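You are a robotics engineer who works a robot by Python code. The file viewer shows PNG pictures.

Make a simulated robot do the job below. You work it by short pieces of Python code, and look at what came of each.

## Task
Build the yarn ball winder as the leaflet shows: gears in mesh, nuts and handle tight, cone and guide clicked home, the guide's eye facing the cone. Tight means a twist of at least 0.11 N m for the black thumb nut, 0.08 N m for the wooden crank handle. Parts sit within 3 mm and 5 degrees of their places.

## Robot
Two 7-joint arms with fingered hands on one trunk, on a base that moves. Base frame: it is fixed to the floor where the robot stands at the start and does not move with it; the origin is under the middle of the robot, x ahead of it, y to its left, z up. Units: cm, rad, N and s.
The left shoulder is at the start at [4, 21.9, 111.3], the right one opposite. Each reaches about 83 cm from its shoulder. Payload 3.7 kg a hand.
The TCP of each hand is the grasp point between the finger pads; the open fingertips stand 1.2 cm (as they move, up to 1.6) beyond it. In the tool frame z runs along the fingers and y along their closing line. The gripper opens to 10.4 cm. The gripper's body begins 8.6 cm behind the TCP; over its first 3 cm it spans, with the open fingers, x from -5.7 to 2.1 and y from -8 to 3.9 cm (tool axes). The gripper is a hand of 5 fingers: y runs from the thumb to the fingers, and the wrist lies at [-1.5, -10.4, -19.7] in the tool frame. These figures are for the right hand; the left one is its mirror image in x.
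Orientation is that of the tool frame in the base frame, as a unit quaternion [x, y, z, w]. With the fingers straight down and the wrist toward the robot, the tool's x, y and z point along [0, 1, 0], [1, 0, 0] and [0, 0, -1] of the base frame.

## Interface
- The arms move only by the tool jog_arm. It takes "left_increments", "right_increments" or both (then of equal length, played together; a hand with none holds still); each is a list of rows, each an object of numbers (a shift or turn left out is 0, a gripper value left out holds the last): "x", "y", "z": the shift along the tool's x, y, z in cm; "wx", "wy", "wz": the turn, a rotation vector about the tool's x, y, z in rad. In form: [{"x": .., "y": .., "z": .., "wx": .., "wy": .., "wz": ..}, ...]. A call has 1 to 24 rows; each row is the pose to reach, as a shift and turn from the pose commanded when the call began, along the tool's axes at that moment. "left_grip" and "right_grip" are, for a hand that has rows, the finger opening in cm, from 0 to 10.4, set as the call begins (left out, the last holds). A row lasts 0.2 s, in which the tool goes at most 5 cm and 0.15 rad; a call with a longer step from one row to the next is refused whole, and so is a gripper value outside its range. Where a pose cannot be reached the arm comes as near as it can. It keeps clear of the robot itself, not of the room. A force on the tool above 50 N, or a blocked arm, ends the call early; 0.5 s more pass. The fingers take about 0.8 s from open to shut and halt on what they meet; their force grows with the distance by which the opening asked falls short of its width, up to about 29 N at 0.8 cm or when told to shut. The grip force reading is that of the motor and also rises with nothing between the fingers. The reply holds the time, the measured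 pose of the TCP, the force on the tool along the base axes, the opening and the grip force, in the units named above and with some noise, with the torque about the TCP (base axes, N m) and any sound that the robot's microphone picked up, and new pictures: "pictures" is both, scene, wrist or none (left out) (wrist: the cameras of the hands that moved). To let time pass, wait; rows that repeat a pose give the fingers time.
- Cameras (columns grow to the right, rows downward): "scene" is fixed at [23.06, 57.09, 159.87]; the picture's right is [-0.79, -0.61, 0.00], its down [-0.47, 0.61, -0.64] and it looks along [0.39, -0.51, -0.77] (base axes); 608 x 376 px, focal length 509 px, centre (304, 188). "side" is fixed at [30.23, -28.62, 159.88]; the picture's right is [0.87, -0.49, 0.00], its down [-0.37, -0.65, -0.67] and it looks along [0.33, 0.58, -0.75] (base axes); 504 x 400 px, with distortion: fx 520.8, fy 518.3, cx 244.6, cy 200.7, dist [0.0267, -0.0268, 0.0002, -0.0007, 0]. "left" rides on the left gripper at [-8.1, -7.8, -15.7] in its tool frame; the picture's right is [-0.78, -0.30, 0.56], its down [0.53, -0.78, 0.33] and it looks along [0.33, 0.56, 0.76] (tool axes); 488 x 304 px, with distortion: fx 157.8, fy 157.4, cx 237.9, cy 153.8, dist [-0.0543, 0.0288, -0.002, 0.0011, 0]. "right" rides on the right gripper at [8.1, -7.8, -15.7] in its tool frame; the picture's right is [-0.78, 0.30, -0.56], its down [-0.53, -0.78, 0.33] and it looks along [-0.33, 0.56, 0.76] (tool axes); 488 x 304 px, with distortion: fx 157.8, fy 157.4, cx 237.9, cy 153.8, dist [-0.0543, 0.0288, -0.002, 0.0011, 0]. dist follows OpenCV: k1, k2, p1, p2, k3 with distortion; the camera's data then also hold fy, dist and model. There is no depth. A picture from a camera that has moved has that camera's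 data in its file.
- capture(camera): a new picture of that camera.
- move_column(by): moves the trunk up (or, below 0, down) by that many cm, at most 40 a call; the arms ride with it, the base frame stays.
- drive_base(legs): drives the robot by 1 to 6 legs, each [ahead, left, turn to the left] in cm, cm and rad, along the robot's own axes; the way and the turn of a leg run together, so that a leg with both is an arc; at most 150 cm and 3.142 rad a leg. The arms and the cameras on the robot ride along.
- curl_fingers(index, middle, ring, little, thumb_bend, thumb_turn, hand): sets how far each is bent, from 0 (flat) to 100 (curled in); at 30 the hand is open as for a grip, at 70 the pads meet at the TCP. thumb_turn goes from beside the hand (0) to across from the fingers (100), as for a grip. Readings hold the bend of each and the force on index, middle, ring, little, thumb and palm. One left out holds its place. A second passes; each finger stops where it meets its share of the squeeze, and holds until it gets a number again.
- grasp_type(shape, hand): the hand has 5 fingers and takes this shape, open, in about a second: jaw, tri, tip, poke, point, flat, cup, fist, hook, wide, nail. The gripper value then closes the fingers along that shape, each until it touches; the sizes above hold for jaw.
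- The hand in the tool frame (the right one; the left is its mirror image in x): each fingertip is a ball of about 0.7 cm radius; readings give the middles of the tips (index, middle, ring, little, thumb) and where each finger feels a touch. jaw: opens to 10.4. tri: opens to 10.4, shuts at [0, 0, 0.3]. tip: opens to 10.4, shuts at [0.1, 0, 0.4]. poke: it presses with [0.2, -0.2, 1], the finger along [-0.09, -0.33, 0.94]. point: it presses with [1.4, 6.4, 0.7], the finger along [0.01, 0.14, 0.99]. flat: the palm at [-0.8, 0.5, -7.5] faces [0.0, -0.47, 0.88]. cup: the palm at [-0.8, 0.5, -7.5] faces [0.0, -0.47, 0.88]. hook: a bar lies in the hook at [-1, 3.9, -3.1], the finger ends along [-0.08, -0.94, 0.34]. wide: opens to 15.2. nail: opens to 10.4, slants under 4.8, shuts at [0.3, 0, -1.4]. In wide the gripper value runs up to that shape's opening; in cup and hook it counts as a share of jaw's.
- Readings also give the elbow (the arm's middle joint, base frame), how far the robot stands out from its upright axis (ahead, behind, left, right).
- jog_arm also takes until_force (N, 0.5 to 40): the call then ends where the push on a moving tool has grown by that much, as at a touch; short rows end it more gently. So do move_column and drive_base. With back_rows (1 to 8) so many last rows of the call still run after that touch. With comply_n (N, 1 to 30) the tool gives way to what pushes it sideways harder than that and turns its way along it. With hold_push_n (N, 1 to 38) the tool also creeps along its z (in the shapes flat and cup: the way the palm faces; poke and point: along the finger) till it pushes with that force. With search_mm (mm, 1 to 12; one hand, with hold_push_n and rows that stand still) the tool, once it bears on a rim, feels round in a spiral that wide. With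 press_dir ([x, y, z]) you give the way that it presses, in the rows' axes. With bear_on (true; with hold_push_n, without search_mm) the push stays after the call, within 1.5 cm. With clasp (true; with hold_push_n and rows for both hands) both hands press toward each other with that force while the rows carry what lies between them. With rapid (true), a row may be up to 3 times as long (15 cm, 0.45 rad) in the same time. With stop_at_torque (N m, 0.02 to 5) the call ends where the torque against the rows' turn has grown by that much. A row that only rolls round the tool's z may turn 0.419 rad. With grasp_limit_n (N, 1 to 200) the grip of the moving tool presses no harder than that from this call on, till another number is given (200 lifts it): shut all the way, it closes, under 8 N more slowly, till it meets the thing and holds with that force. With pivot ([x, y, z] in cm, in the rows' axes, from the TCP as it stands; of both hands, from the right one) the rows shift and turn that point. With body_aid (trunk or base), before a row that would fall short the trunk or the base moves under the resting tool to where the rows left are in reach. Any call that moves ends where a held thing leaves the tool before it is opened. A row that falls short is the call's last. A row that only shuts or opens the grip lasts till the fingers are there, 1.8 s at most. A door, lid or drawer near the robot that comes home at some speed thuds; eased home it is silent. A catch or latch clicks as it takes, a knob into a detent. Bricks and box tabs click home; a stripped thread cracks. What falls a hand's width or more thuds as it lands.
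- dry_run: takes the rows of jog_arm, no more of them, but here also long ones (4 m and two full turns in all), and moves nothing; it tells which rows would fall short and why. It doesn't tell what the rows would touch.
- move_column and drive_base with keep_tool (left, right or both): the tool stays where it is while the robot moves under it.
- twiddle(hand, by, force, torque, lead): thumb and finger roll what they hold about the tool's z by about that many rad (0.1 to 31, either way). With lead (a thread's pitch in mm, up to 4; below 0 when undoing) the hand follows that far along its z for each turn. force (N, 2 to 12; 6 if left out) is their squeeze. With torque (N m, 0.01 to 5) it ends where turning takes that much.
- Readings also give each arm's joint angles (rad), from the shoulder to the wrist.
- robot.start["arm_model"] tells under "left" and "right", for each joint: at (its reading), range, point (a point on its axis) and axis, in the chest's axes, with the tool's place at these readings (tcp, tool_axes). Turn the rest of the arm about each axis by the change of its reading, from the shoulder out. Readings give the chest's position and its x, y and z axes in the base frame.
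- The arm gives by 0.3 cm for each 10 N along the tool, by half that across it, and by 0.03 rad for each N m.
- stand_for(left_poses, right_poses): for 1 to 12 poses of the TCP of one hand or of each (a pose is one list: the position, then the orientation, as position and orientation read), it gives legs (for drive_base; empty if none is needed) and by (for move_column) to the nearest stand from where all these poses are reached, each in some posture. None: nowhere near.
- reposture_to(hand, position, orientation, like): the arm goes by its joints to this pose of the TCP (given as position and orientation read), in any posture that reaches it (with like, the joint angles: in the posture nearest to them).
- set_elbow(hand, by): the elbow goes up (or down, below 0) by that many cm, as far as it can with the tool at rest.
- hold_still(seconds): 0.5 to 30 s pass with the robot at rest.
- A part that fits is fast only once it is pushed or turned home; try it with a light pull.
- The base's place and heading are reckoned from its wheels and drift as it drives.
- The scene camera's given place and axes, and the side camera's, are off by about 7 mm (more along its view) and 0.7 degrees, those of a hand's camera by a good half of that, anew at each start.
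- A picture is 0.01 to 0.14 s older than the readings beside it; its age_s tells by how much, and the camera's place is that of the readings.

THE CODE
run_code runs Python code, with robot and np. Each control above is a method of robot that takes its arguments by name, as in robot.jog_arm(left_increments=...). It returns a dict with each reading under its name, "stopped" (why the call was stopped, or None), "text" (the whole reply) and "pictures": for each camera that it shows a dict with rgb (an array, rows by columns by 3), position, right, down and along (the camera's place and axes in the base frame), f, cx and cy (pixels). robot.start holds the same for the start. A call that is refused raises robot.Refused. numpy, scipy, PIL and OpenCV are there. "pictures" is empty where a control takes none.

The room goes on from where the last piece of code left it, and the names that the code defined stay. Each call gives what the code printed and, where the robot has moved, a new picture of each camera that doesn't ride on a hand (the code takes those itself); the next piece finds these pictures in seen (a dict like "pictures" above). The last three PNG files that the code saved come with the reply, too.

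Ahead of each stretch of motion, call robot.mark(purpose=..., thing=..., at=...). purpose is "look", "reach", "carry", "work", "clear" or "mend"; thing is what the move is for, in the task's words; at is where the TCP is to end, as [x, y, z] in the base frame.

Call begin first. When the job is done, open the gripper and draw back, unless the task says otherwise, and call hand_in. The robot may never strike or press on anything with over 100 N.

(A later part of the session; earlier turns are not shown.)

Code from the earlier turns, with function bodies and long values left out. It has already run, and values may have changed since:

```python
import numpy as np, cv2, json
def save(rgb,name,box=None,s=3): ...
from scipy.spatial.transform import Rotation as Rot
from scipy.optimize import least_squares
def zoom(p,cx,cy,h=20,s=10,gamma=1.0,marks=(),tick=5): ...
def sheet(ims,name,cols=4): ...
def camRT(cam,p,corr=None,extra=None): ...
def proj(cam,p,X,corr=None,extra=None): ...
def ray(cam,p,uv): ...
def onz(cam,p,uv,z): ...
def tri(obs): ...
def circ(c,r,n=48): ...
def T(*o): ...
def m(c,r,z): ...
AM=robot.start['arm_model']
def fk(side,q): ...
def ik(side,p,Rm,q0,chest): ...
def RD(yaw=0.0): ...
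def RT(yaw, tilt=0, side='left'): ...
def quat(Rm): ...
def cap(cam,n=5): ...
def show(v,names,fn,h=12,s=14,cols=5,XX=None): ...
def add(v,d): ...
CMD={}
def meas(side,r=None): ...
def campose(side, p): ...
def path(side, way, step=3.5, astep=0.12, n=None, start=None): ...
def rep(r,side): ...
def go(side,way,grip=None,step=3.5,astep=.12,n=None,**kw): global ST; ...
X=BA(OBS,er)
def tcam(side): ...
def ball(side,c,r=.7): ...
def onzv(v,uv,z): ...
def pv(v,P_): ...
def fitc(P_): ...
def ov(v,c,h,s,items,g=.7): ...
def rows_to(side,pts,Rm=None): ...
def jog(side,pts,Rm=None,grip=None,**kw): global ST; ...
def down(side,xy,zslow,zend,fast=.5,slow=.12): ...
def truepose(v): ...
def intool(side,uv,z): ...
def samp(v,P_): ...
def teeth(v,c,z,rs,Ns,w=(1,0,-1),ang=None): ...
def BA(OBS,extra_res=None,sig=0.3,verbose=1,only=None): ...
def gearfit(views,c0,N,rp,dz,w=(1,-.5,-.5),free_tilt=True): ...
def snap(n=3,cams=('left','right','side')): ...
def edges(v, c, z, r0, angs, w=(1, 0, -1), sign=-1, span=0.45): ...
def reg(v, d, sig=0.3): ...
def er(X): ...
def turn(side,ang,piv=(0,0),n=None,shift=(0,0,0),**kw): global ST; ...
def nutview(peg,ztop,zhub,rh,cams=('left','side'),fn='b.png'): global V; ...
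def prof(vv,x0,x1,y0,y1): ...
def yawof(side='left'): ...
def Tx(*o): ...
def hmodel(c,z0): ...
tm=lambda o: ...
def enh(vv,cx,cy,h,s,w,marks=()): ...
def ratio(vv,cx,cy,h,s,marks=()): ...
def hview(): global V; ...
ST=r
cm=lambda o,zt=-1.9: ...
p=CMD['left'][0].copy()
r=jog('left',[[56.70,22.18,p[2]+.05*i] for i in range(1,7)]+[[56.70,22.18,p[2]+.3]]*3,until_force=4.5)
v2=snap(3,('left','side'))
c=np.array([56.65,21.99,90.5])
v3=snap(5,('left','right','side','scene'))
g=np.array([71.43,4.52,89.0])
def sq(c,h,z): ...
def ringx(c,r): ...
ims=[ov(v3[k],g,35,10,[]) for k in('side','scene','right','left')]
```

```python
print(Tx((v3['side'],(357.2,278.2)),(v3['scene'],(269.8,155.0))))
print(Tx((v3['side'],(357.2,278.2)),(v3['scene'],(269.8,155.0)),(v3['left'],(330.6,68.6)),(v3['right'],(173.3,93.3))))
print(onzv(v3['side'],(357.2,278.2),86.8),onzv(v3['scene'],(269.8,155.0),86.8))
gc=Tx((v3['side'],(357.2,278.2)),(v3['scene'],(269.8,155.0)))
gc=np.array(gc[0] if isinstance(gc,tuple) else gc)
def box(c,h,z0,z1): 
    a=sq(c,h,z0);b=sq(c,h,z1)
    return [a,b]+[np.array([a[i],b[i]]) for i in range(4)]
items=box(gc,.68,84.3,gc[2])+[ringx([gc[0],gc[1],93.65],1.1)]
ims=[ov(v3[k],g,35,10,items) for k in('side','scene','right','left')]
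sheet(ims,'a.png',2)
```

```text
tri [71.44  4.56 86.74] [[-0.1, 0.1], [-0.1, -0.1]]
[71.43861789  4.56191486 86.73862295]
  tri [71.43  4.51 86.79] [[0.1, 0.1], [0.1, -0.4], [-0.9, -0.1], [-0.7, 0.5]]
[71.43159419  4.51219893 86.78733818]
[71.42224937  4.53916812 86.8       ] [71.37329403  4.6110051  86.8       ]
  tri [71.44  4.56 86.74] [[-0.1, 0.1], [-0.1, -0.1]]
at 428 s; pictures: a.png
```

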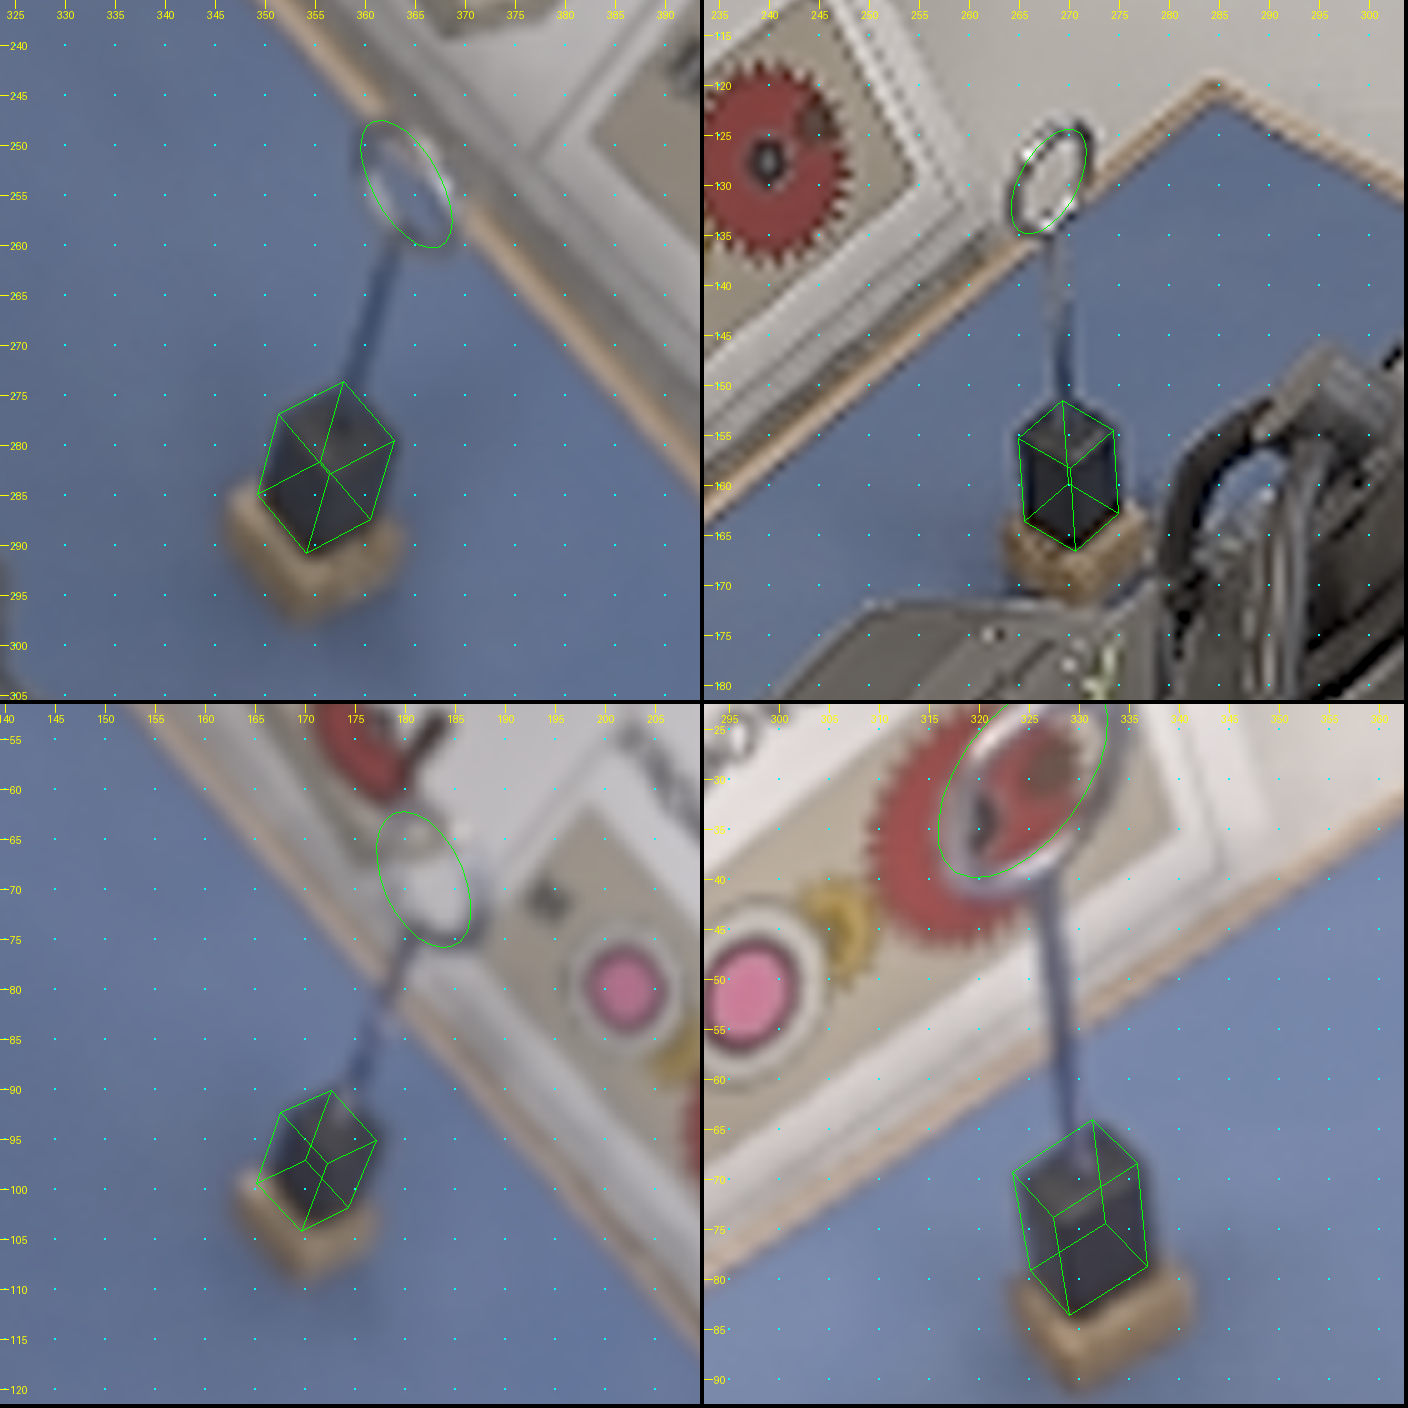

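```python
G=np.array([71.43,4.53,86.76]);X['gblk2']=G.copy()
chest=np.array(ST['chest position']);q=np.array(ST['left_joint angles'])
print(AM['left']['range'])
def segd(a,b,p):
    t=np.clip((p-a)@(b-a)/((b-a)@(b-a)),0,1);return np.linalg.norm(a+t*(b-a)-p)
TL=.48
way=[([56.7,22.15,95.1],RT(.1)),([56.7,22.15,101],RT(.1)),([60,15,100.5],RT(.5,.12)),([63,9,98],RT(1.0,.3)),([66,5,92],RT(1.45,.45)),([68,4.5,88],RT(np.pi/2,TL)),([71.2,4.5,86.2],RT(np.pi/2,TL)),([71.2,4.5,90],RT(np.pi/2,TL)),([67,15,93],RT(1.0,TL)),([63,28,93],RT(.3,TL)),([56.76,28,90],RT(0,TL)),([56.76,28,88],RT(0,TL))]
for p,Rm in way:
    q,e=ik('left',p,Rm,q,chest);_,_,pts=fk('left',q);pts=np.array(pts)+chest
    el,wr=pts[3],pts[5]
    print(np.round(p,1),'e%.2f'%e,q.round(2),'el',el.round(0),'wr',wr.round(0),'cone d %.1f'%segd(el,wr,np.array([56.65,22,97])),'hnd %.1f'%segd(el,wr,np.array([58.2,14.6,92.2])))
```

```text
[[-1.15192, 2.96706], [-0.40143, 2.56563], [-2.56563, 2.56563], [0.03491, 2.51327], [-2.86234, 2.86234], [-2.00713, 2.00713], [-3.00197, 3.00197]]
[56.7 22.2 95.1] e0.00 [ 1.7   1.12 -1.61  2.34  1.04 -1.44  1.36] el [ 34.  49. 114.] wr [ 46.  23. 115.] cone d 20.7 hnd 26.9
[ 56.7  22.2 101. ] e0.00 [ 1.83  1.1  -1.52  2.3   1.23 -1.53  1.29] el [ 34.  49. 116.] wr [ 46.  23. 121.] cone d 25.9 hnd 32.0
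[ 60.   15.  100.5] e0.00 [ 1.8   0.75 -1.54  2.16  1.16 -1.73  1.88] el [ 43.  42. 118.] wr [ 49.  13. 120.] cone d 24.2 hnd 29.2
[63  9 98] e0.00 [ 1.7   0.44 -1.57  1.97  1.09 -1.94  2.51] el [ 48.  33. 116.] wr [ 51.   4. 116.] cone d 20.5 hnd 25.3
[66  5 92] e1.03 [ 1.63  0.16 -1.73  1.62  1.09 -1.96  2.95] el [ 50.  25. 114.] wr [ 56.  -4. 109.] cone d 17.0 hnd 20.5
[68.   4.5 88. ] e1.61 [ 1.5   0.08 -1.7   1.42  0.98 -1.96  2.95] el [ 50.  22. 110.] wr [ 59.  -5. 105.] cone d 13.5 hnd 16.6
[71.2  4.5 86.2] e0.00 [ 1.46  0.04 -1.72  1.3   0.91 -1.91  2.95] el [ 50.  21. 108.] wr [ 61.  -6. 103.] cone d 12.5 hnd 15.1
[71.2  4.5 90. ] e0.00 [ 1.53  0.05 -1.69  1.33  0.96 -1.96  2.93] el [ 51.  21. 111.] wr [ 61.  -6. 107.] cone d 14.5 hnd 17.7
[67 15 93] e0.00 [ 1.65  0.67 -1.75  2.05  0.82 -1.64  2.56] el [ 45.  40. 114.] wr [ 53.  12. 110.] cone d 15.4 hnd 18.7
[63 28 93] e0.00 [ 1.67  1.38 -1.76  2.1   1.09 -0.81  1.38] el [ 27.  53. 112.] wr [ 50.  35. 110.] cone d 19.4 hnd 28.1
[56.8 28.  90. ] e0.00 [ 1.61  1.55 -1.81  2.15  1.39 -0.63  0.82] el [ 22.  53. 112.] wr [ 46.  38. 107.] cone d 21.8 hnd 30.4
[56.8 28.  88. ] e0.00 [ 1.58  1.53 -1.84  2.13  1.34 -0.57  0.84] el [ 22.  53. 112.] wr [ 46.  38. 105.] cone d 20.9 hnd 29.5
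at 428 s; pictures: none, as the robot has not moved
```

```python
rg=np.array(AM['left']['range'])
def ikfix(p,Rm,q0,chest,j,val):
    def f(q):
        a,b,_=fk('left',q)
        return np.r_[a-(np.array(p)-chest),20*Rot.from_matrix(b@Rm.T).as_rotvec(),10*(q[j]-val)]
    s=least_squares(f,q0);return s.x,np.linalg.norm(s.fun[:6])
for tl in (.48,.42):
  for P in ([71.2,4.5,86.2],[71.2,4.5,90]):
    q0=np.array([1.46,.04,-1.72,1.3,.91,-1.91,2.95]);print(tl,P)
    for v in np.arange(-2.5,-1.2,.15):
        q,e=ikfix(P,RT(np.pi/2,tl),q0,chest,2,v);_,_,pts=fk('left',q);pts=np.array(pts)+chest
        ok=np.all((q>rg[:,0])&(q<rg[:,1]))
        print('  ',ok,'e%.2f'%e,q.round(2),'el',pts[3].round(0),'cone d %.1f'%segd(pts[3],pts[5],np.array([56.65,22,97])))
```

```text
0.48 [71.2, 4.5, 86.2]
   False e0.00 [ 1.95 -0.26 -2.5   1.3   1.72 -1.32  3.11] el [ 48.  13. 122.] cone d 24.3
   False e0.00 [ 1.87 -0.17 -2.35  1.3   1.56 -1.45  3.11] el [ 49.  15. 120.] cone d 22.4
   False e0.00 [ 1.78 -0.09 -2.2   1.3   1.4  -1.57  3.1 ] el [ 50.  17. 117.] cone d 20.2
   False e0.00 [ 1.68 -0.03 -2.05  1.3   1.25 -1.69  3.07] el [ 50.  19. 115.] cone d 17.8
   False e0.00 [ 1.58  0.01 -1.9   1.3   1.1  -1.8   3.03] el [ 51.  20. 112.] cone d 15.4
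   True e0.00 [ 1.48  0.04 -1.75  1.3   0.94 -1.89  2.97] el [ 50.  21. 109.] cone d 13.0
   True e0.00 [ 1.38  0.05 -1.6   1.3   0.77 -1.98  2.89] el [ 50.  21. 106.] cone d 10.9
   False e0.00 [ 1.28  0.04 -1.45  1.3   0.59 -2.05  2.79] el [ 49.  21. 103.] cone d 9.4
   False e0.00 [ 1.17  0.02 -1.3   1.3   0.4  -2.1   2.68] el [ 48.  20. 100.] cone d 8.9
0.48 [71.2, 4.5, 90]
   False e0.00 [ 2.05 -0.26 -2.5   1.33  1.8  -1.32  3.05] el [ 46.  12. 125.] cone d 26.6
   False e0.00 [ 1.97 -0.16 -2.35  1.33  1.63 -1.45  3.07] el [ 48.  15. 123.] cone d 24.9
   False e0.00 [ 1.88 -0.09 -2.2   1.33  1.48 -1.58  3.07] el [ 49.  17. 120.] cone d 22.9
   False e0.00 [ 1.78 -0.03 -2.05  1.33  1.33 -1.7   3.05] el [ 50.  19. 118.] cone d 20.6
   False e0.00 [ 1.68  0.02 -1.9   1.33  1.18 -1.81  3.01] el [ 50.  20. 115.] cone d 18.1
   True e0.00 [ 1.57  0.04 -1.75  1.33  1.02 -1.92  2.96] el [ 51.  21. 112.] cone d 15.5
   False e0.00 [ 1.47  0.05 -1.6   1.33  0.86 -2.01  2.89] el [ 50.  21. 109.] cone d 13.1
   False e0.00 [ 1.36  0.05 -1.45  1.33  0.68 -2.09  2.79] el [ 50.  21. 106.] cone d 10.9
   False e0.00 [ 1.26  0.03 -1.3   1.33  0.48 -2.15  2.68] el [ 49.  21. 103.] cone d 9.5
0.42 [71.2, 4.5, 86.2]
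   False e0.00 [ 1.94 -0.25 -2.5   1.25  1.77 -1.33  3.02] el [ 48.  13. 122.] cone d 24.4
   False e0.00 [ 1.86 -0.17 -2.35  1.25  1.61 -1.45  3.03] el [ 49.  15. 120.] cone d 22.5
   False e0.00 [ 1.78 -0.1  -2.2   1.25  1.46 -1.57  3.03] el [ 50.  17. 117.] cone d 20.4
   False e0.00 [ 1.69 -0.04 -2.05  1.25  1.31 -1.68  3.01] el [ 50.  19. 115.] cone d 18.1
   True e0.00 [ 1.59 -0.   -1.9   1.25  1.15 -1.79  2.97] el [ 51.  20. 112.] cone d 15.8
   True e0.00 [ 1.5   0.02 -1.75  1.25  1.   -1.89  2.91] el [ 50.  21. 109.] cone d 13.4
   True e0.00 [ 1.4   0.03 -1.6   1.25  0.83 -1.97  2.84] el [ 50.  21. 106.] cone d 11.3
   False e0.00 [ 1.3   0.03 -1.45  1.25  0.65 -2.04  2.75] el [ 49.  21. 104.] cone d 9.7
   False e0.00 [ 1.2   0.01 -1.3   1.25  0.46 -2.1   2.65] el [ 49.  20. 101.] cone d 9.1
0.42 [71.2, 4.5, 90]
   True e0.00 [ 2.04 -0.25 -2.5   1.28  1.85 -1.34  2.97] el [ 47.  13. 124.] cone d 26.7
   True e0.00 [ 1.96 -0.17 -2.35  1.28  1.69 -1.46  2.99] el [ 48.  15. 123.] cone d 25.0
   True e0.00 [ 1.88 -0.09 -2.2   1.28  1.53 -1.58  2.99] el [ 49.  17. 120.] cone d 23.1
   True e0.00 [ 1.78 -0.04 -2.05  1.28  1.38 -1.7   2.98] el [ 50.  19. 118.] cone d 20.8
   True e0.00 [ 1.69  0.01 -1.9   1.28  1.23 -1.81  2.95] el [ 50.  20. 115.] cone d 18.4
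   True e0.00 [ 1.59  0.03 -1.75  1.28  1.07 -1.91  2.9 ] el [ 51.  21. 112.] cone d 16.0
   True e0.00 [ 1.48  0.04 -1.6   1.28  0.91 -2.01  2.84] el [ 50.  21. 109.] cone d 13.5
   False e0.00 [ 1.38  0.04 -1.45  1.28  0.73 -2.09  2.75] el [ 50.  21. 106.] cone d 11.4
   False e0.00 [ 1.28  0.02 -1.3   1.28  0.53 -2.15  2.65] el [ 49.  20. 103.] cone d 9.8
at 428 s; pictures: none, as the robot has not moved
```

```python
TL=.38;RP=RT(np.pi/2,TL);zt=RP[:,2];print(zt)
goal=np.array([71.43,4.53,85.9])-.35*zt;print(goal)
wayA=[([56.7,22.15,101],None),([62,12,100.5],RT(.75,.15)),(goal-10*zt+[-.5,0,0],RT(1.5,.33)),(goal-5.5*zt,RP),(goal-2.5*zt,RP)]
rows,_=path('left',wayA+[(goal,RP)]);print(len(rows),robot.dry_run(left_increments=rows)['text'])
rows,_=path('left',wayA+[(goal,RP),(goal,RP),(goal+[0,0,3],RP),(goal+[0,0,6],RP)]);print(len(rows),robot.dry_run(left_increments=rows)['text'])
# ring top/bottom in the tool frame along the path
p0,R0=CMD['left']
rows,_=path('left',wayA+[(goal,RP)])
for r_ in rows[8:]:
    p=p0+R0@np.array([r_['x'],r_['y'],r_['z']]);Rm=R0@Rot.from_rotvec([r_['wx'],r_['wy'],r_['wz']]).as_matrix()
    print(p.round(1),[(Rm.T@(np.array([71.43,4.53,z])-p)).round(1).tolist() for z in(94.9,92.4,86.8)])
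```

```text
[ 0.37092047 -0.         -0.92866464]
[71.30017784  4.53       86.22503262]
21 every row is in reach
left fingertips at the last pose, as now bent (base frame): [[72.2, 6.3, 86.0], [70.4, 6.5, 85.3], [66.3, 4.0, 91.2], [65.0, 4.0, 91.2], [71.2, 2.2, 85.7]]
23 every row is in reach
left fingertips at the last pose, as now bent (base frame): [[72.2, 6.3, 92.0], [70.4, 6.5, 91.3], [66.4, 3.9, 97.2], [65.1, 3.9, 97.2], [71.2, 2.2, 91.7]]
[ 61.7  12.5 100.4] [[-11.5, 2.0, 7.3], [-11.1, 1.9, 9.7], [-10.3, 1.9, 15.3]]
[62.5 11.2 99.9] [[-10.1, 1.0, 6.8], [-9.6, 1.0, 9.3], [-8.7, 1.0, 14.8]]
[63.3 10.1 99.2] [[-8.8, 0.2, 6.2], [-8.3, 0.2, 8.6], [-7.2, 0.1, 14.1]]
[64.   9.  98.5] [[-7.6, -0.3, 5.4], [-7.1, -0.3, 7.8], [-5.8, -0.4, 13.3]]
[64.8  7.9 97.8] [[-6.5, -0.5, 4.6], [-5.9, -0.5, 7.0], [-4.5, -0.6, 12.5]]
[65.5  6.9 97.1] [[-5.6, -0.5, 3.8], [-4.9, -0.5, 6.2], [-3.4, -0.6, 11.6]]
[66.2  5.9 96.4] [[-4.7, -0.3, 3.0], [-4.0, -0.3, 5.4], [-2.4, -0.4, 10.8]]
[67.   5.  95.5] [[-4.1, 0.0, 2.0], [-3.3, 0.0, 4.3], [-1.5, -0.0, 9.6]]
[68.1  4.5 93.5] [[-3.6, 0.1, -0.2], [-2.7, 0.1, 2.1], [-0.8, 0.1, 7.4]]
[69.2  4.5 91.3] [[-3.4, 0.0, -2.5], [-2.5, 0.0, -0.2], [-0.4, 0.0, 5.0]]
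[70.1  4.5 89.3] [[-3.3, -0.0, -4.7], [-2.4, -0.0, -2.3], [-0.3, 0.0, 2.9]]
[70.7  4.5 87.6] [[-3.3, -0.0, -6.5], [-2.4, -0.0, -4.2], [-0.3, -0.0, 1.0]]
[71.3  4.5 86.2] [[-3.3, -0.0, -8.0], [-2.4, -0.0, -5.7], [-0.3, -0.0, -0.5]]
at 428 s; pictures: scene, side
```

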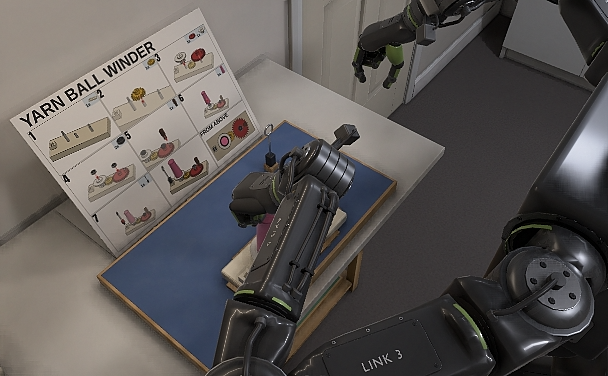

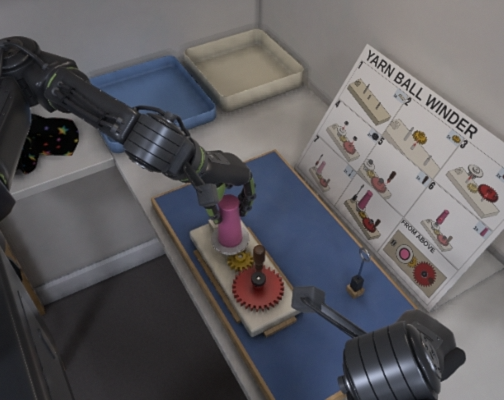

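```python
def go2(wl,wr,gl=None,gr=None,n=None,pre=0,**kw):
    global ST
    nl=len(path('left',wl)[0]);nr=len(path('right',wr)[0]);n=n or max(nl,nr)
    rl,el=path('left',wl,n=n);rr,er=path('right',wr,n=n+pre)
    rl=[dict(x=0,y=0,z=0)]*pre+rl
    a=dict(left_increments=rl,right_increments=rr)
    if gl is not None:a['left_grip']=gl
    if gr is not None:a['right_grip']=gr
    r=robot.jog_arm(**a,**kw);ST=r;CMD['left']=el;CMD['right']=er
    if r['stopped']: CMD['left']=meas('left');CMD['right']=meas('right')
    rep(r,'left');print(r['right_position']);return r
wr=[([51,-27,103],RD(.2))]
print(robot.dry_run(right_increments=path('right',wr)[0])['text'])
robot.mark(purpose='clear',thing='cone',at=[56.7,22.15,101])
r=go2([([56.7,22.15,101],None)],wr,gl=5.4,n=5,pre=4)
v4=snap(4,('left','side','scene'))
c=np.array([56.65,21.99,91.5])
items=[m([56.65,21.99],1.6,97.0),m([56.65,21.99],2.05,87.76),m([56.65,21.99],3.35,87.76)]
ims=[ov(v4['side'],c,50,7,items),ov(v4['left'],c,50,7,items)]
sheet(ims,'a.png',2)
```

```text
every row is in reach
right fingertips at the last pose, as now bent (base frame): [[53.3, -26.4, 102.3], [50.9, -27.8, 107.4], [50.8, -29.5, 108.2], [50.8, -30.6, 108.9], [48.7, -27.3, 102.4]]
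t=430.7 stop=None left pos [56.5, 22.07, 100.99] F [-0.7, -0.3, -0.7] M [0.0, 0.0, 0.03] w 5.39 gf 0.0 ff [0.0, 0.0, 0.1, 0.0, 0.0, 0.1]
  > ["left joints allow a turn about the tool's z of: [4.014, -2.094]", "right joints allow a turn about the tool's z of: [5.585, -0.349]"]
[51.02, -26.66, 102.66]
at 431 s; pictures: scene, side, a.png
```

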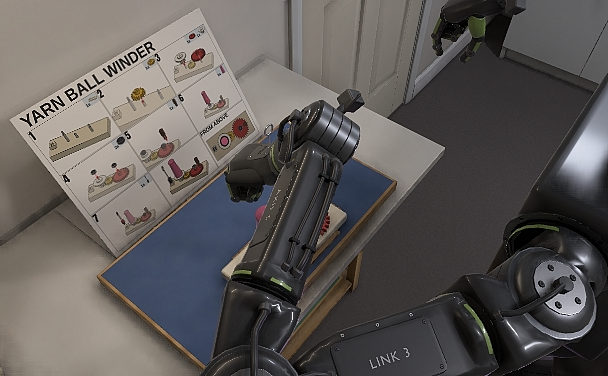

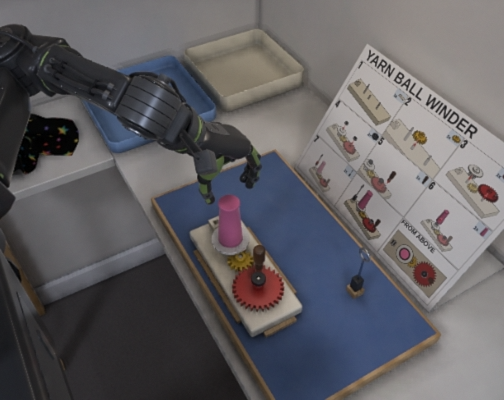

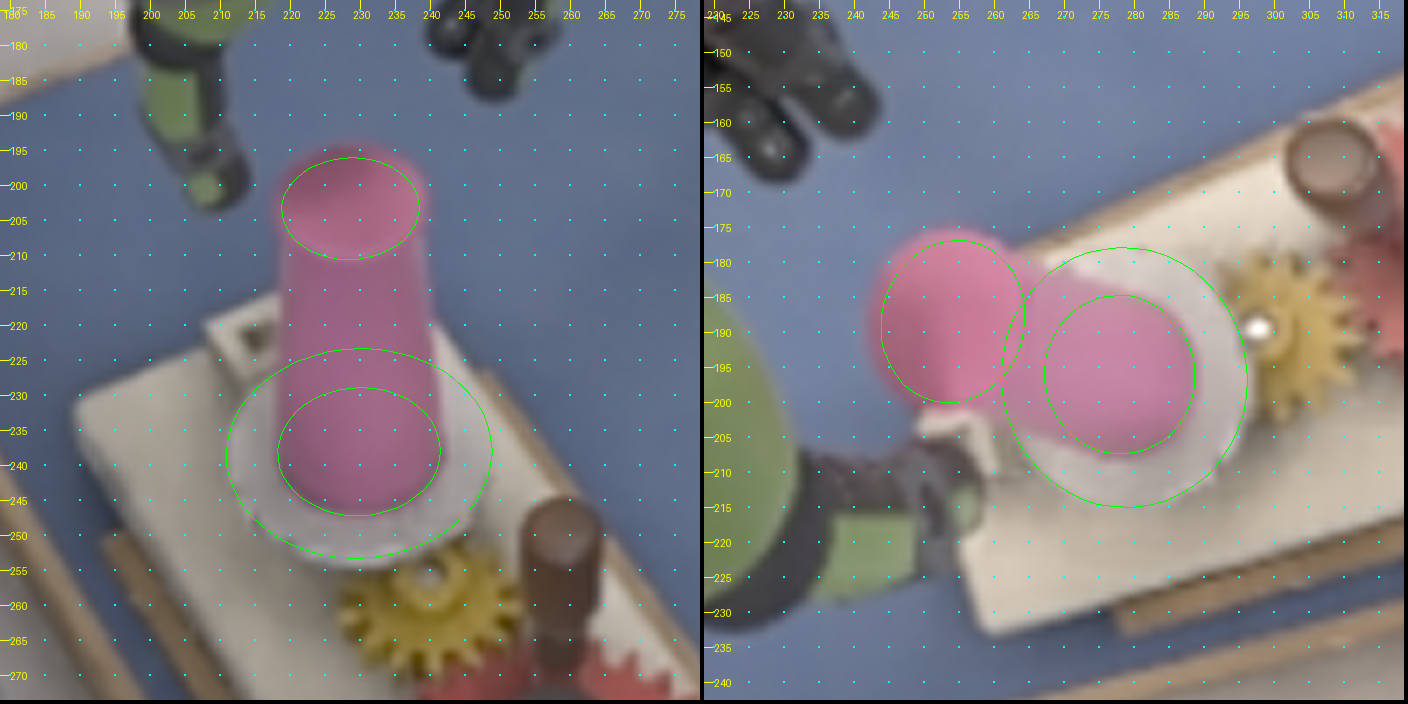

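```python
robot.mark(purpose='reach',thing='guide',at=[round(float(a),2) for a in goal])
r=robot.grasp_type(shape='tip',hand='left');ST=r
rows,_=path('left',wayA[1:],step=2.6);d=robot.dry_run(left_increments=rows)['text'];print(len(rows),d)
if d.startswith('every'):
    r=go('left',wayA[1:],grip=4.2,step=2.6)
    print(r['left_joint angles'],r['left_elbow'],r['left_fingertips'],r['chest position'])
    print(np.degrees(Rot.from_matrix(RP.T@meas('left')[1]).as_rotvec()).round(1),CMD['left'][0])
    v5=snap(4,('left','side','scene'))
    items=box(G,.68,84.3,G[2])+[ringx([G[0],G[1],93.65],1.1)]
    g=np.array([71.43,4.52,89.0])
    sheet([ov(v5['side'],g,45,8,items),ov(v5['scene'],g,45,8,items),ov(v5['left'],g,90,4,items)],'a.png',2)
```

```text
20 every row is in reach
left fingertips at the last pose, as now bent (base frame): [[70.2, 10.3, 88.2], [67.6, 4.1, 92.3], [65.8, 3.8, 92.5], [64.5, 3.7, 92.7], [70.2, -1.4, 88.1]]
t=437.3 stop=None left pos [70.1, 4.43, 88.45] F [0.6, 0.2, 0.9] M [-0.01, 0.02, -0.01] w 4.29 gf 0.0 ff [0.0, 0.0, 0.1, 0.0, 0.0, 0.0]
  > ["left joints allow a turn about the tool's z of: [6.283, -0.175]"]
[1.709, -0.005, -1.974, 1.299, 1.318, -1.77, 2.971] [50.51, 19.7, 115.87] [[0.02, 2.82, 0.45], [0.89, -0.47, -4.69], [2.54, -0.67, -5.5], [3.63, -0.75, -6.08], [0.02, -2.95, 0.31]] [14.9, -0.2, 112.1]
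[-0.3  0.3  0.2] [70.37287666  4.53       88.54669421]
at 437 s; pictures: scene, side, a.png
```

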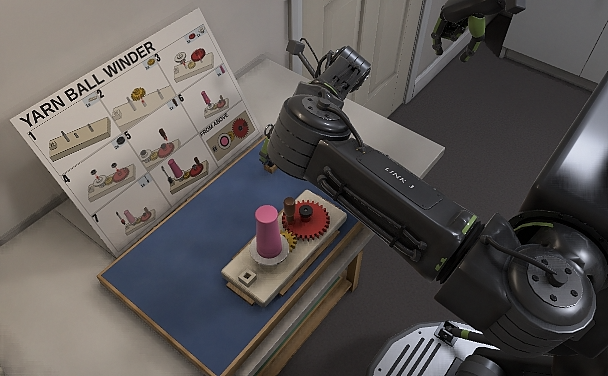

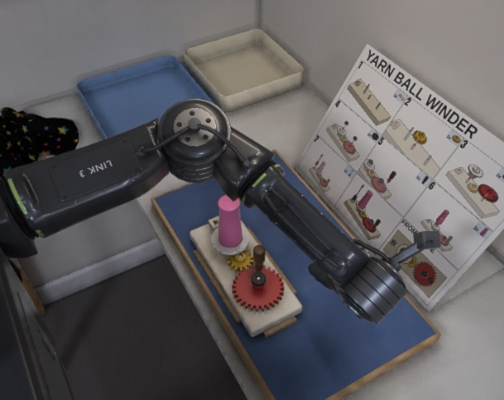

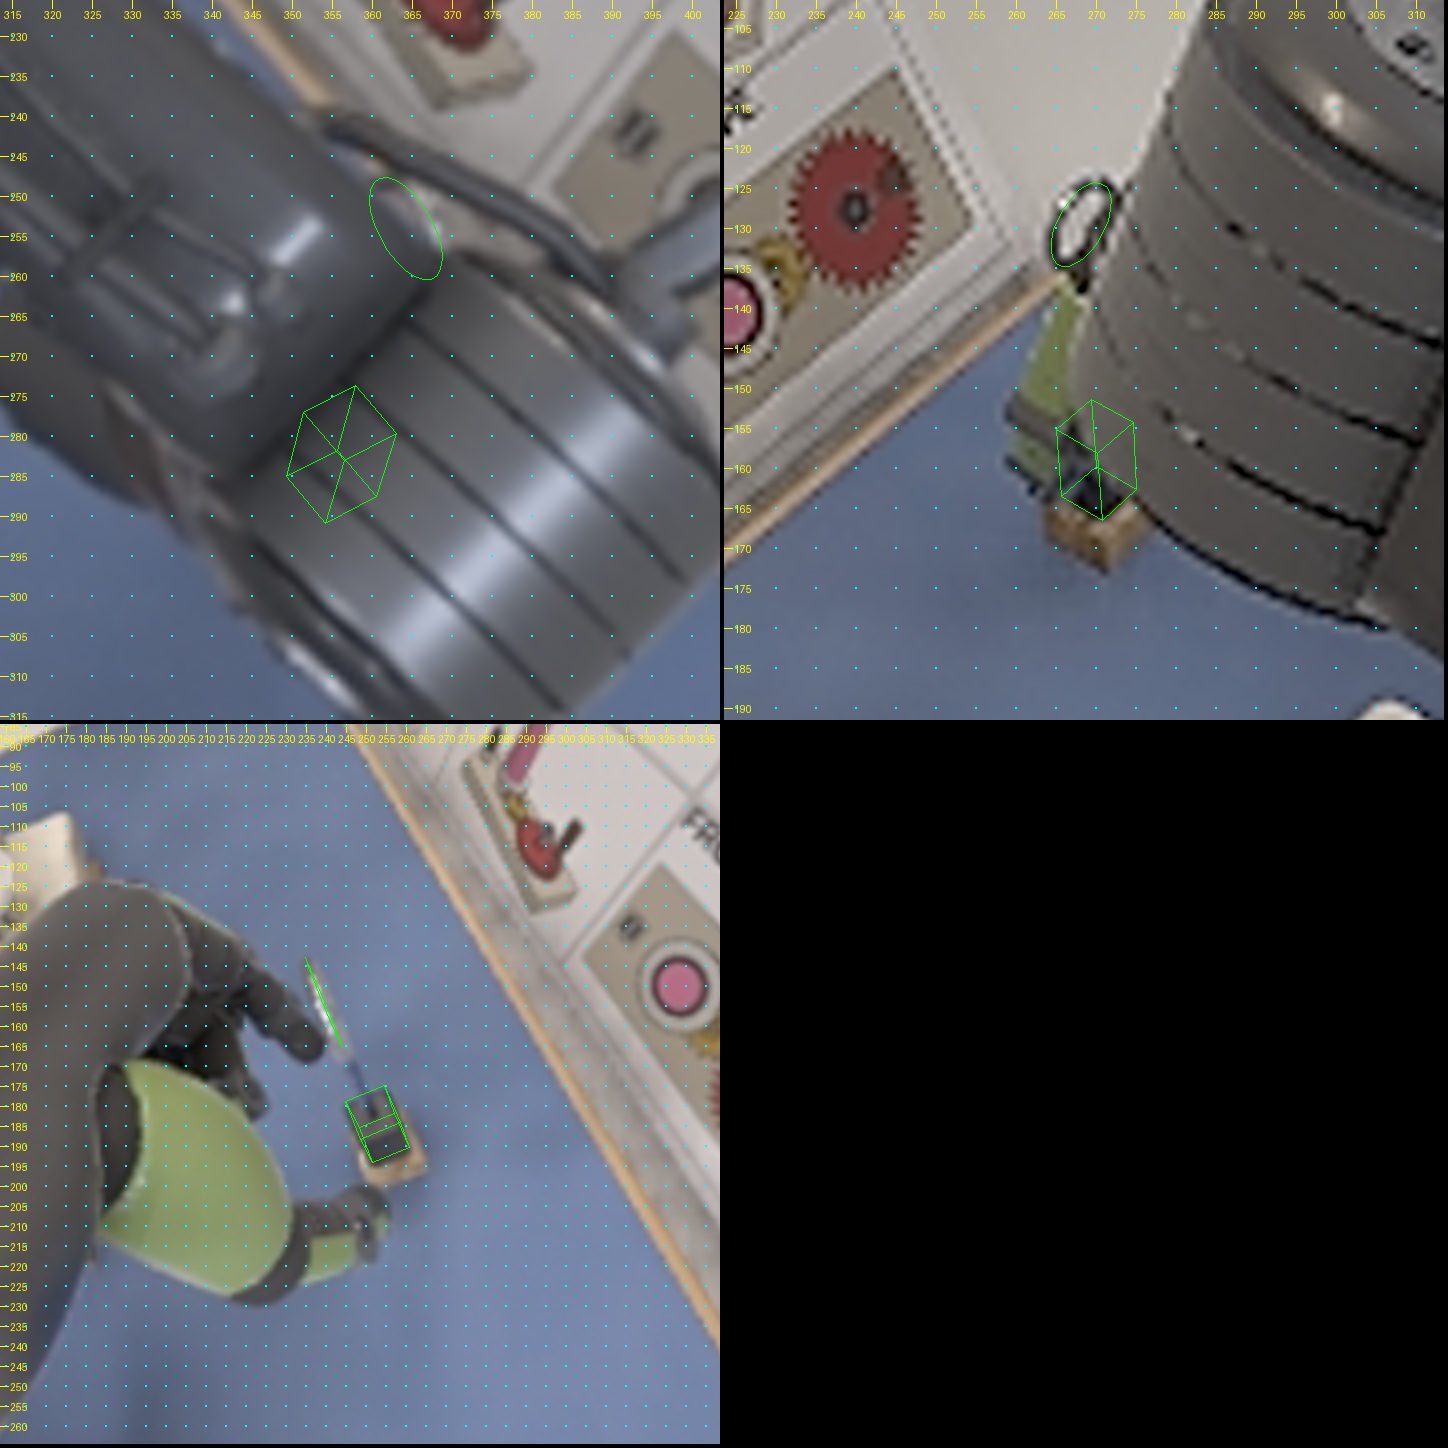

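```python
S=X['sockN']
it_s=[sq(S,1.05,86.14),sq(S,.45,86.14)]
sheet([ov(v5['left'],G+[0,0,-.5],22,16,[],g=.55),ov(v5['left'],G+[0,0,-.5],22,16,items,g=.55),ov(v5['scene'],S,16,22,it_s,g=1),ov(v5['side'],S,16,22,it_s,g=1)],'a.png',2)
print(truepose(v5['left']))
print([robot.capture(camera='left').get('left_position') for _ in range(3)])
```

```text
(array([70.01647742,  4.3202301 , 88.44105913]), array([[-0.93200303,  0.00326415,  0.36243577],
       [ 0.00622958,  0.999956  ,  0.00701361],
       [-0.36239693,  0.00879453, -0.93198236]]))
[None, None, None]
at 437 s; pictures: a.png
```

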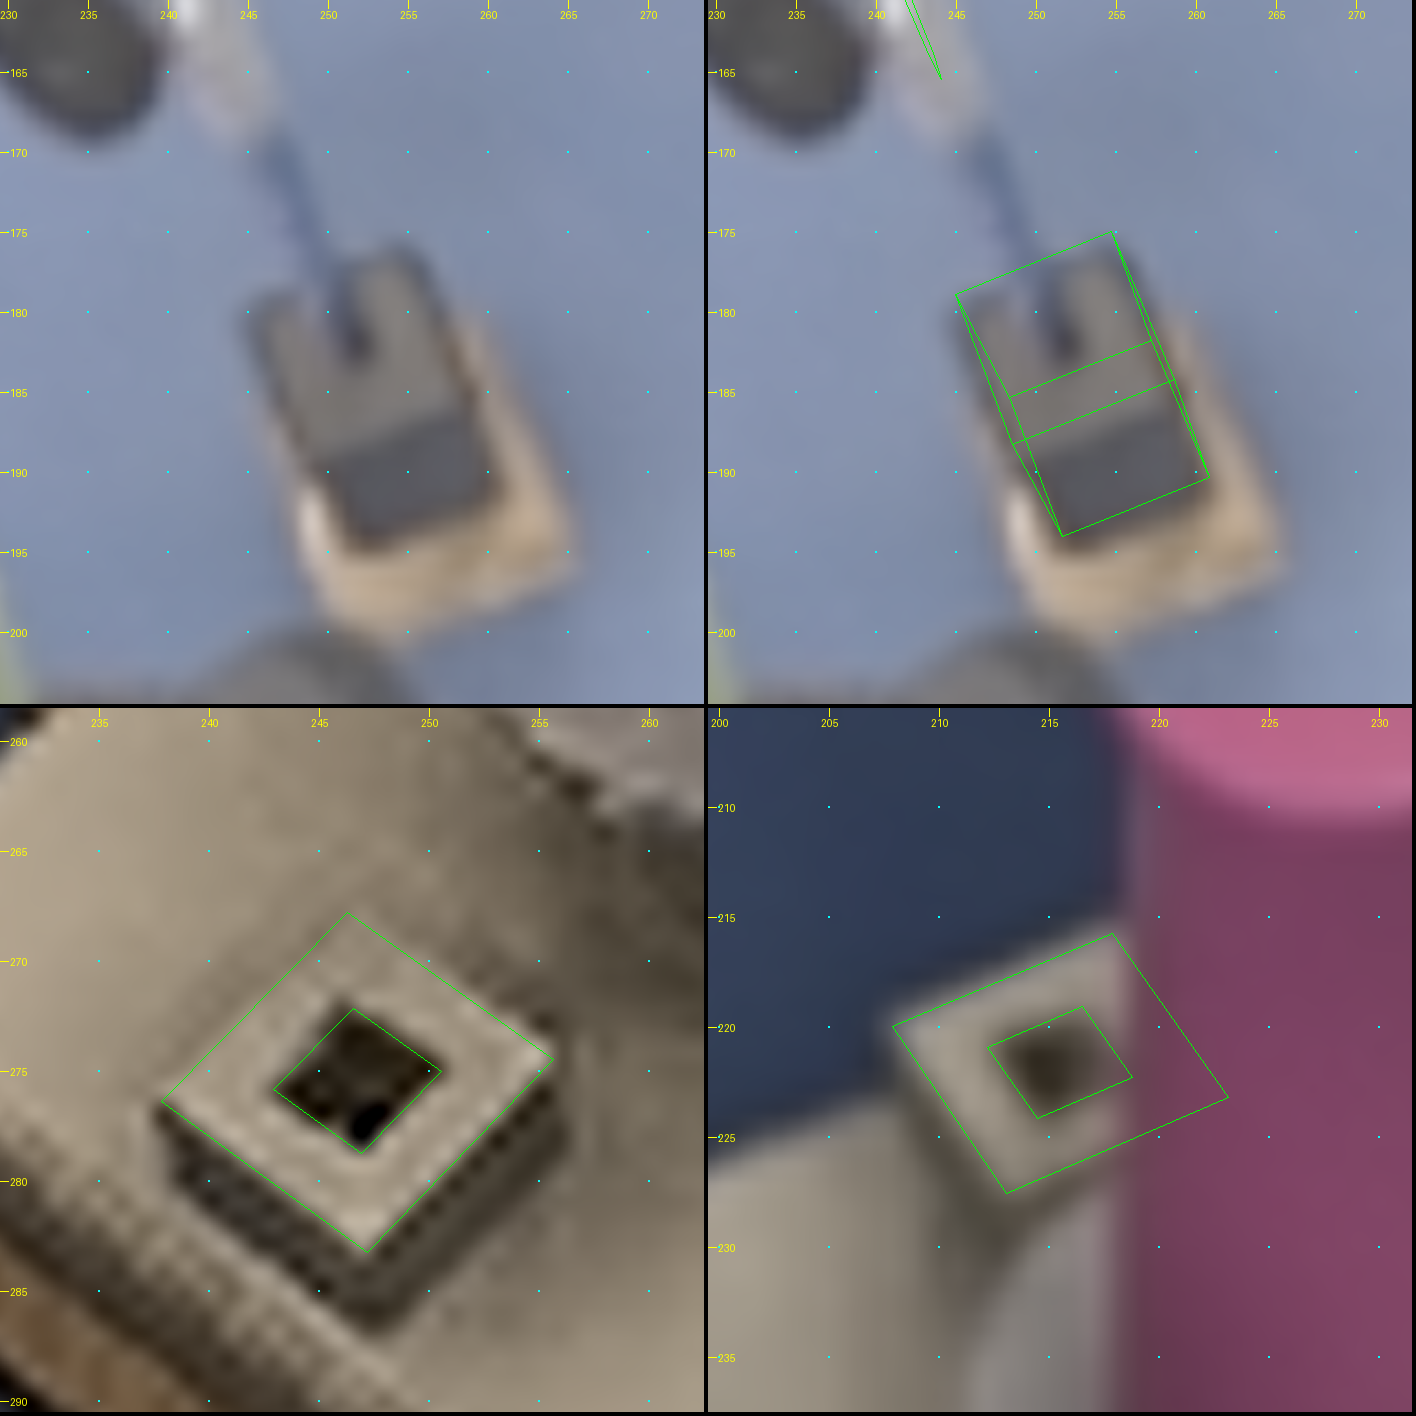

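```python
gcmd=goal+[.33,.10,.07]
r=go('left',[(gcmd,RP)],grip=2.8,n=5)
print(r['left_joint angles'],r['left_fingertips'])
v6=snap(4,('left','scene'))
pt,Rt=truepose(v6['left']);print(pt.round(2),np.degrees(Rot.from_matrix(RP.T@Rt).as_rotvec()).round(1))
ft=np.array(r['left_fingertips'])
tips=[pt+Rt@ft[0],pt+Rt@ft[4]];print(np.round(tips,2))
line=[np.array(tips)]
sheet([ov(v6['left'],G+[0,0,-.5],35,10,[],g=.55),ov(v6['left'],G+[0,0,-.5],35,10,items+line,g=.55),ov(v6['scene'],g,35,10,items)],'a.png',2)
```

```text
t=438.7 stop=None left pos [71.26, 4.66, 86.07] F [0.0, 0.7, -1.0] M [0.0, -0.01, 0.0] w 2.53 gf 0.0 ff [0.0, 0.1, 0.1, 0.0, 0.0, 0.0]
  > ["left joints allow a turn about the tool's z of: [6.283, -0.349]"]
[1.656, -0.026, -1.995, 1.218, 1.281, -1.728, 2.941] [[-0.07, 2.12, 0.4], [0.89, -0.47, -4.69], [2.54, -0.67, -5.5], [3.76, -0.79, -6.2], [-0.02, -2.11, 0.31]]
[71.42  4.52 86.03] [-0.4  0.5  0.4]
[[71.64  6.64 85.7 ]
 [71.55  2.41 85.73]]
at 439 s; pictures: scene, side, a.png
```

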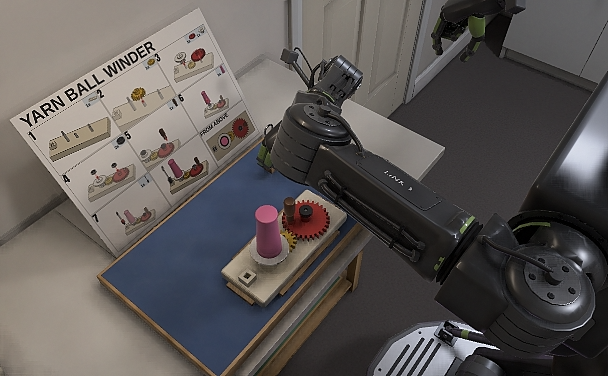

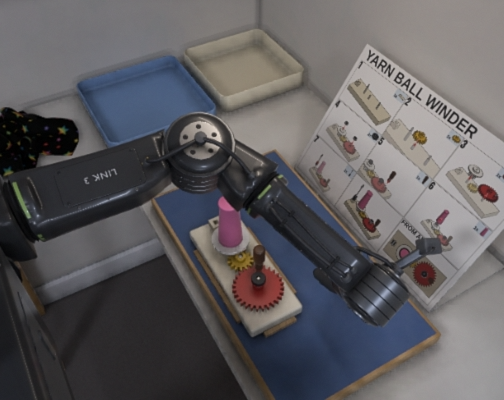

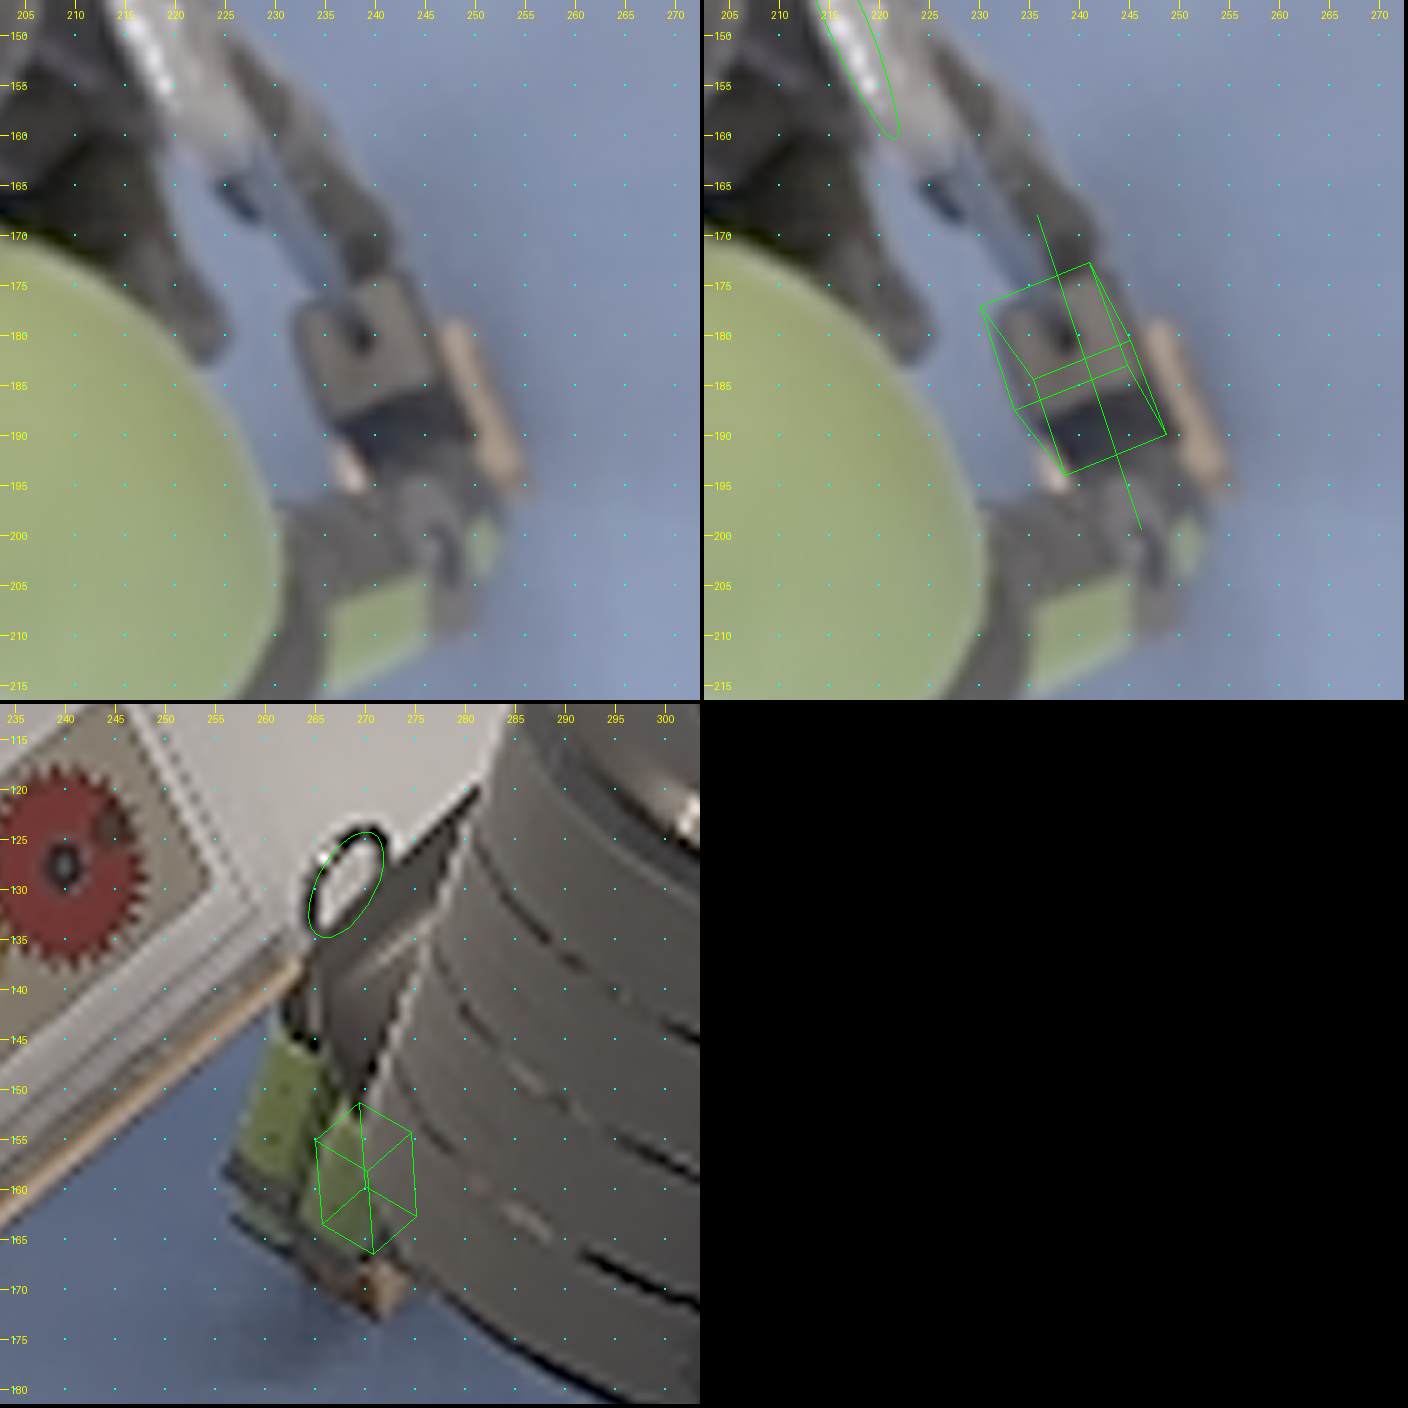

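```python
p=CMD['left'][0]+[0,-.03,0]
r=jog('left',[p]*6,grip=0,grasp_limit_n=20)
print(r['left_fingertips'])
v7=snap(4,('left','scene'))
pt,Rt=truepose(v7['left']);print(pt.round(2),np.degrees(Rot.from_matrix(RP.T@Rt).as_rotvec()).round(1))
sheet([ov(v7['left'],G+[0,0,2.5],50,7,[],g=.55),ov(v7['left'],G+[0,0,2.5],50,7,items,g=.55),ov(v7['scene'],g,35,10,items)],'a.png',2)
```

```text
t=440.8 stop=None left pos [71.42, 4.49, 86.11] F [-0.3, -0.5, 0.2] M [0.03, 0.03, 0.0] w 1.14 gf 20.0 ff [17.6, 0.0, 0.0, 0.0, 18.4, 0.0]
  > ["left joints allow a turn about the tool's z of: [6.283, -0.175]", 'left_touch: [[-0.13, 0.78, 0.35], -, -, -, [0.03, -0.76, 0.32]]']
[[-0.09, 1.17, 0.48], [0.81, -0.27, -5.85], [2.53, -0.66, -6.53], [3.7, -0.67, -7.06], [0.0, -1.15, 0.34]]
[71.61  4.46 86.12] [-0.5  0.5  0.3]
at 441 s; pictures: scene, side, a.png
```

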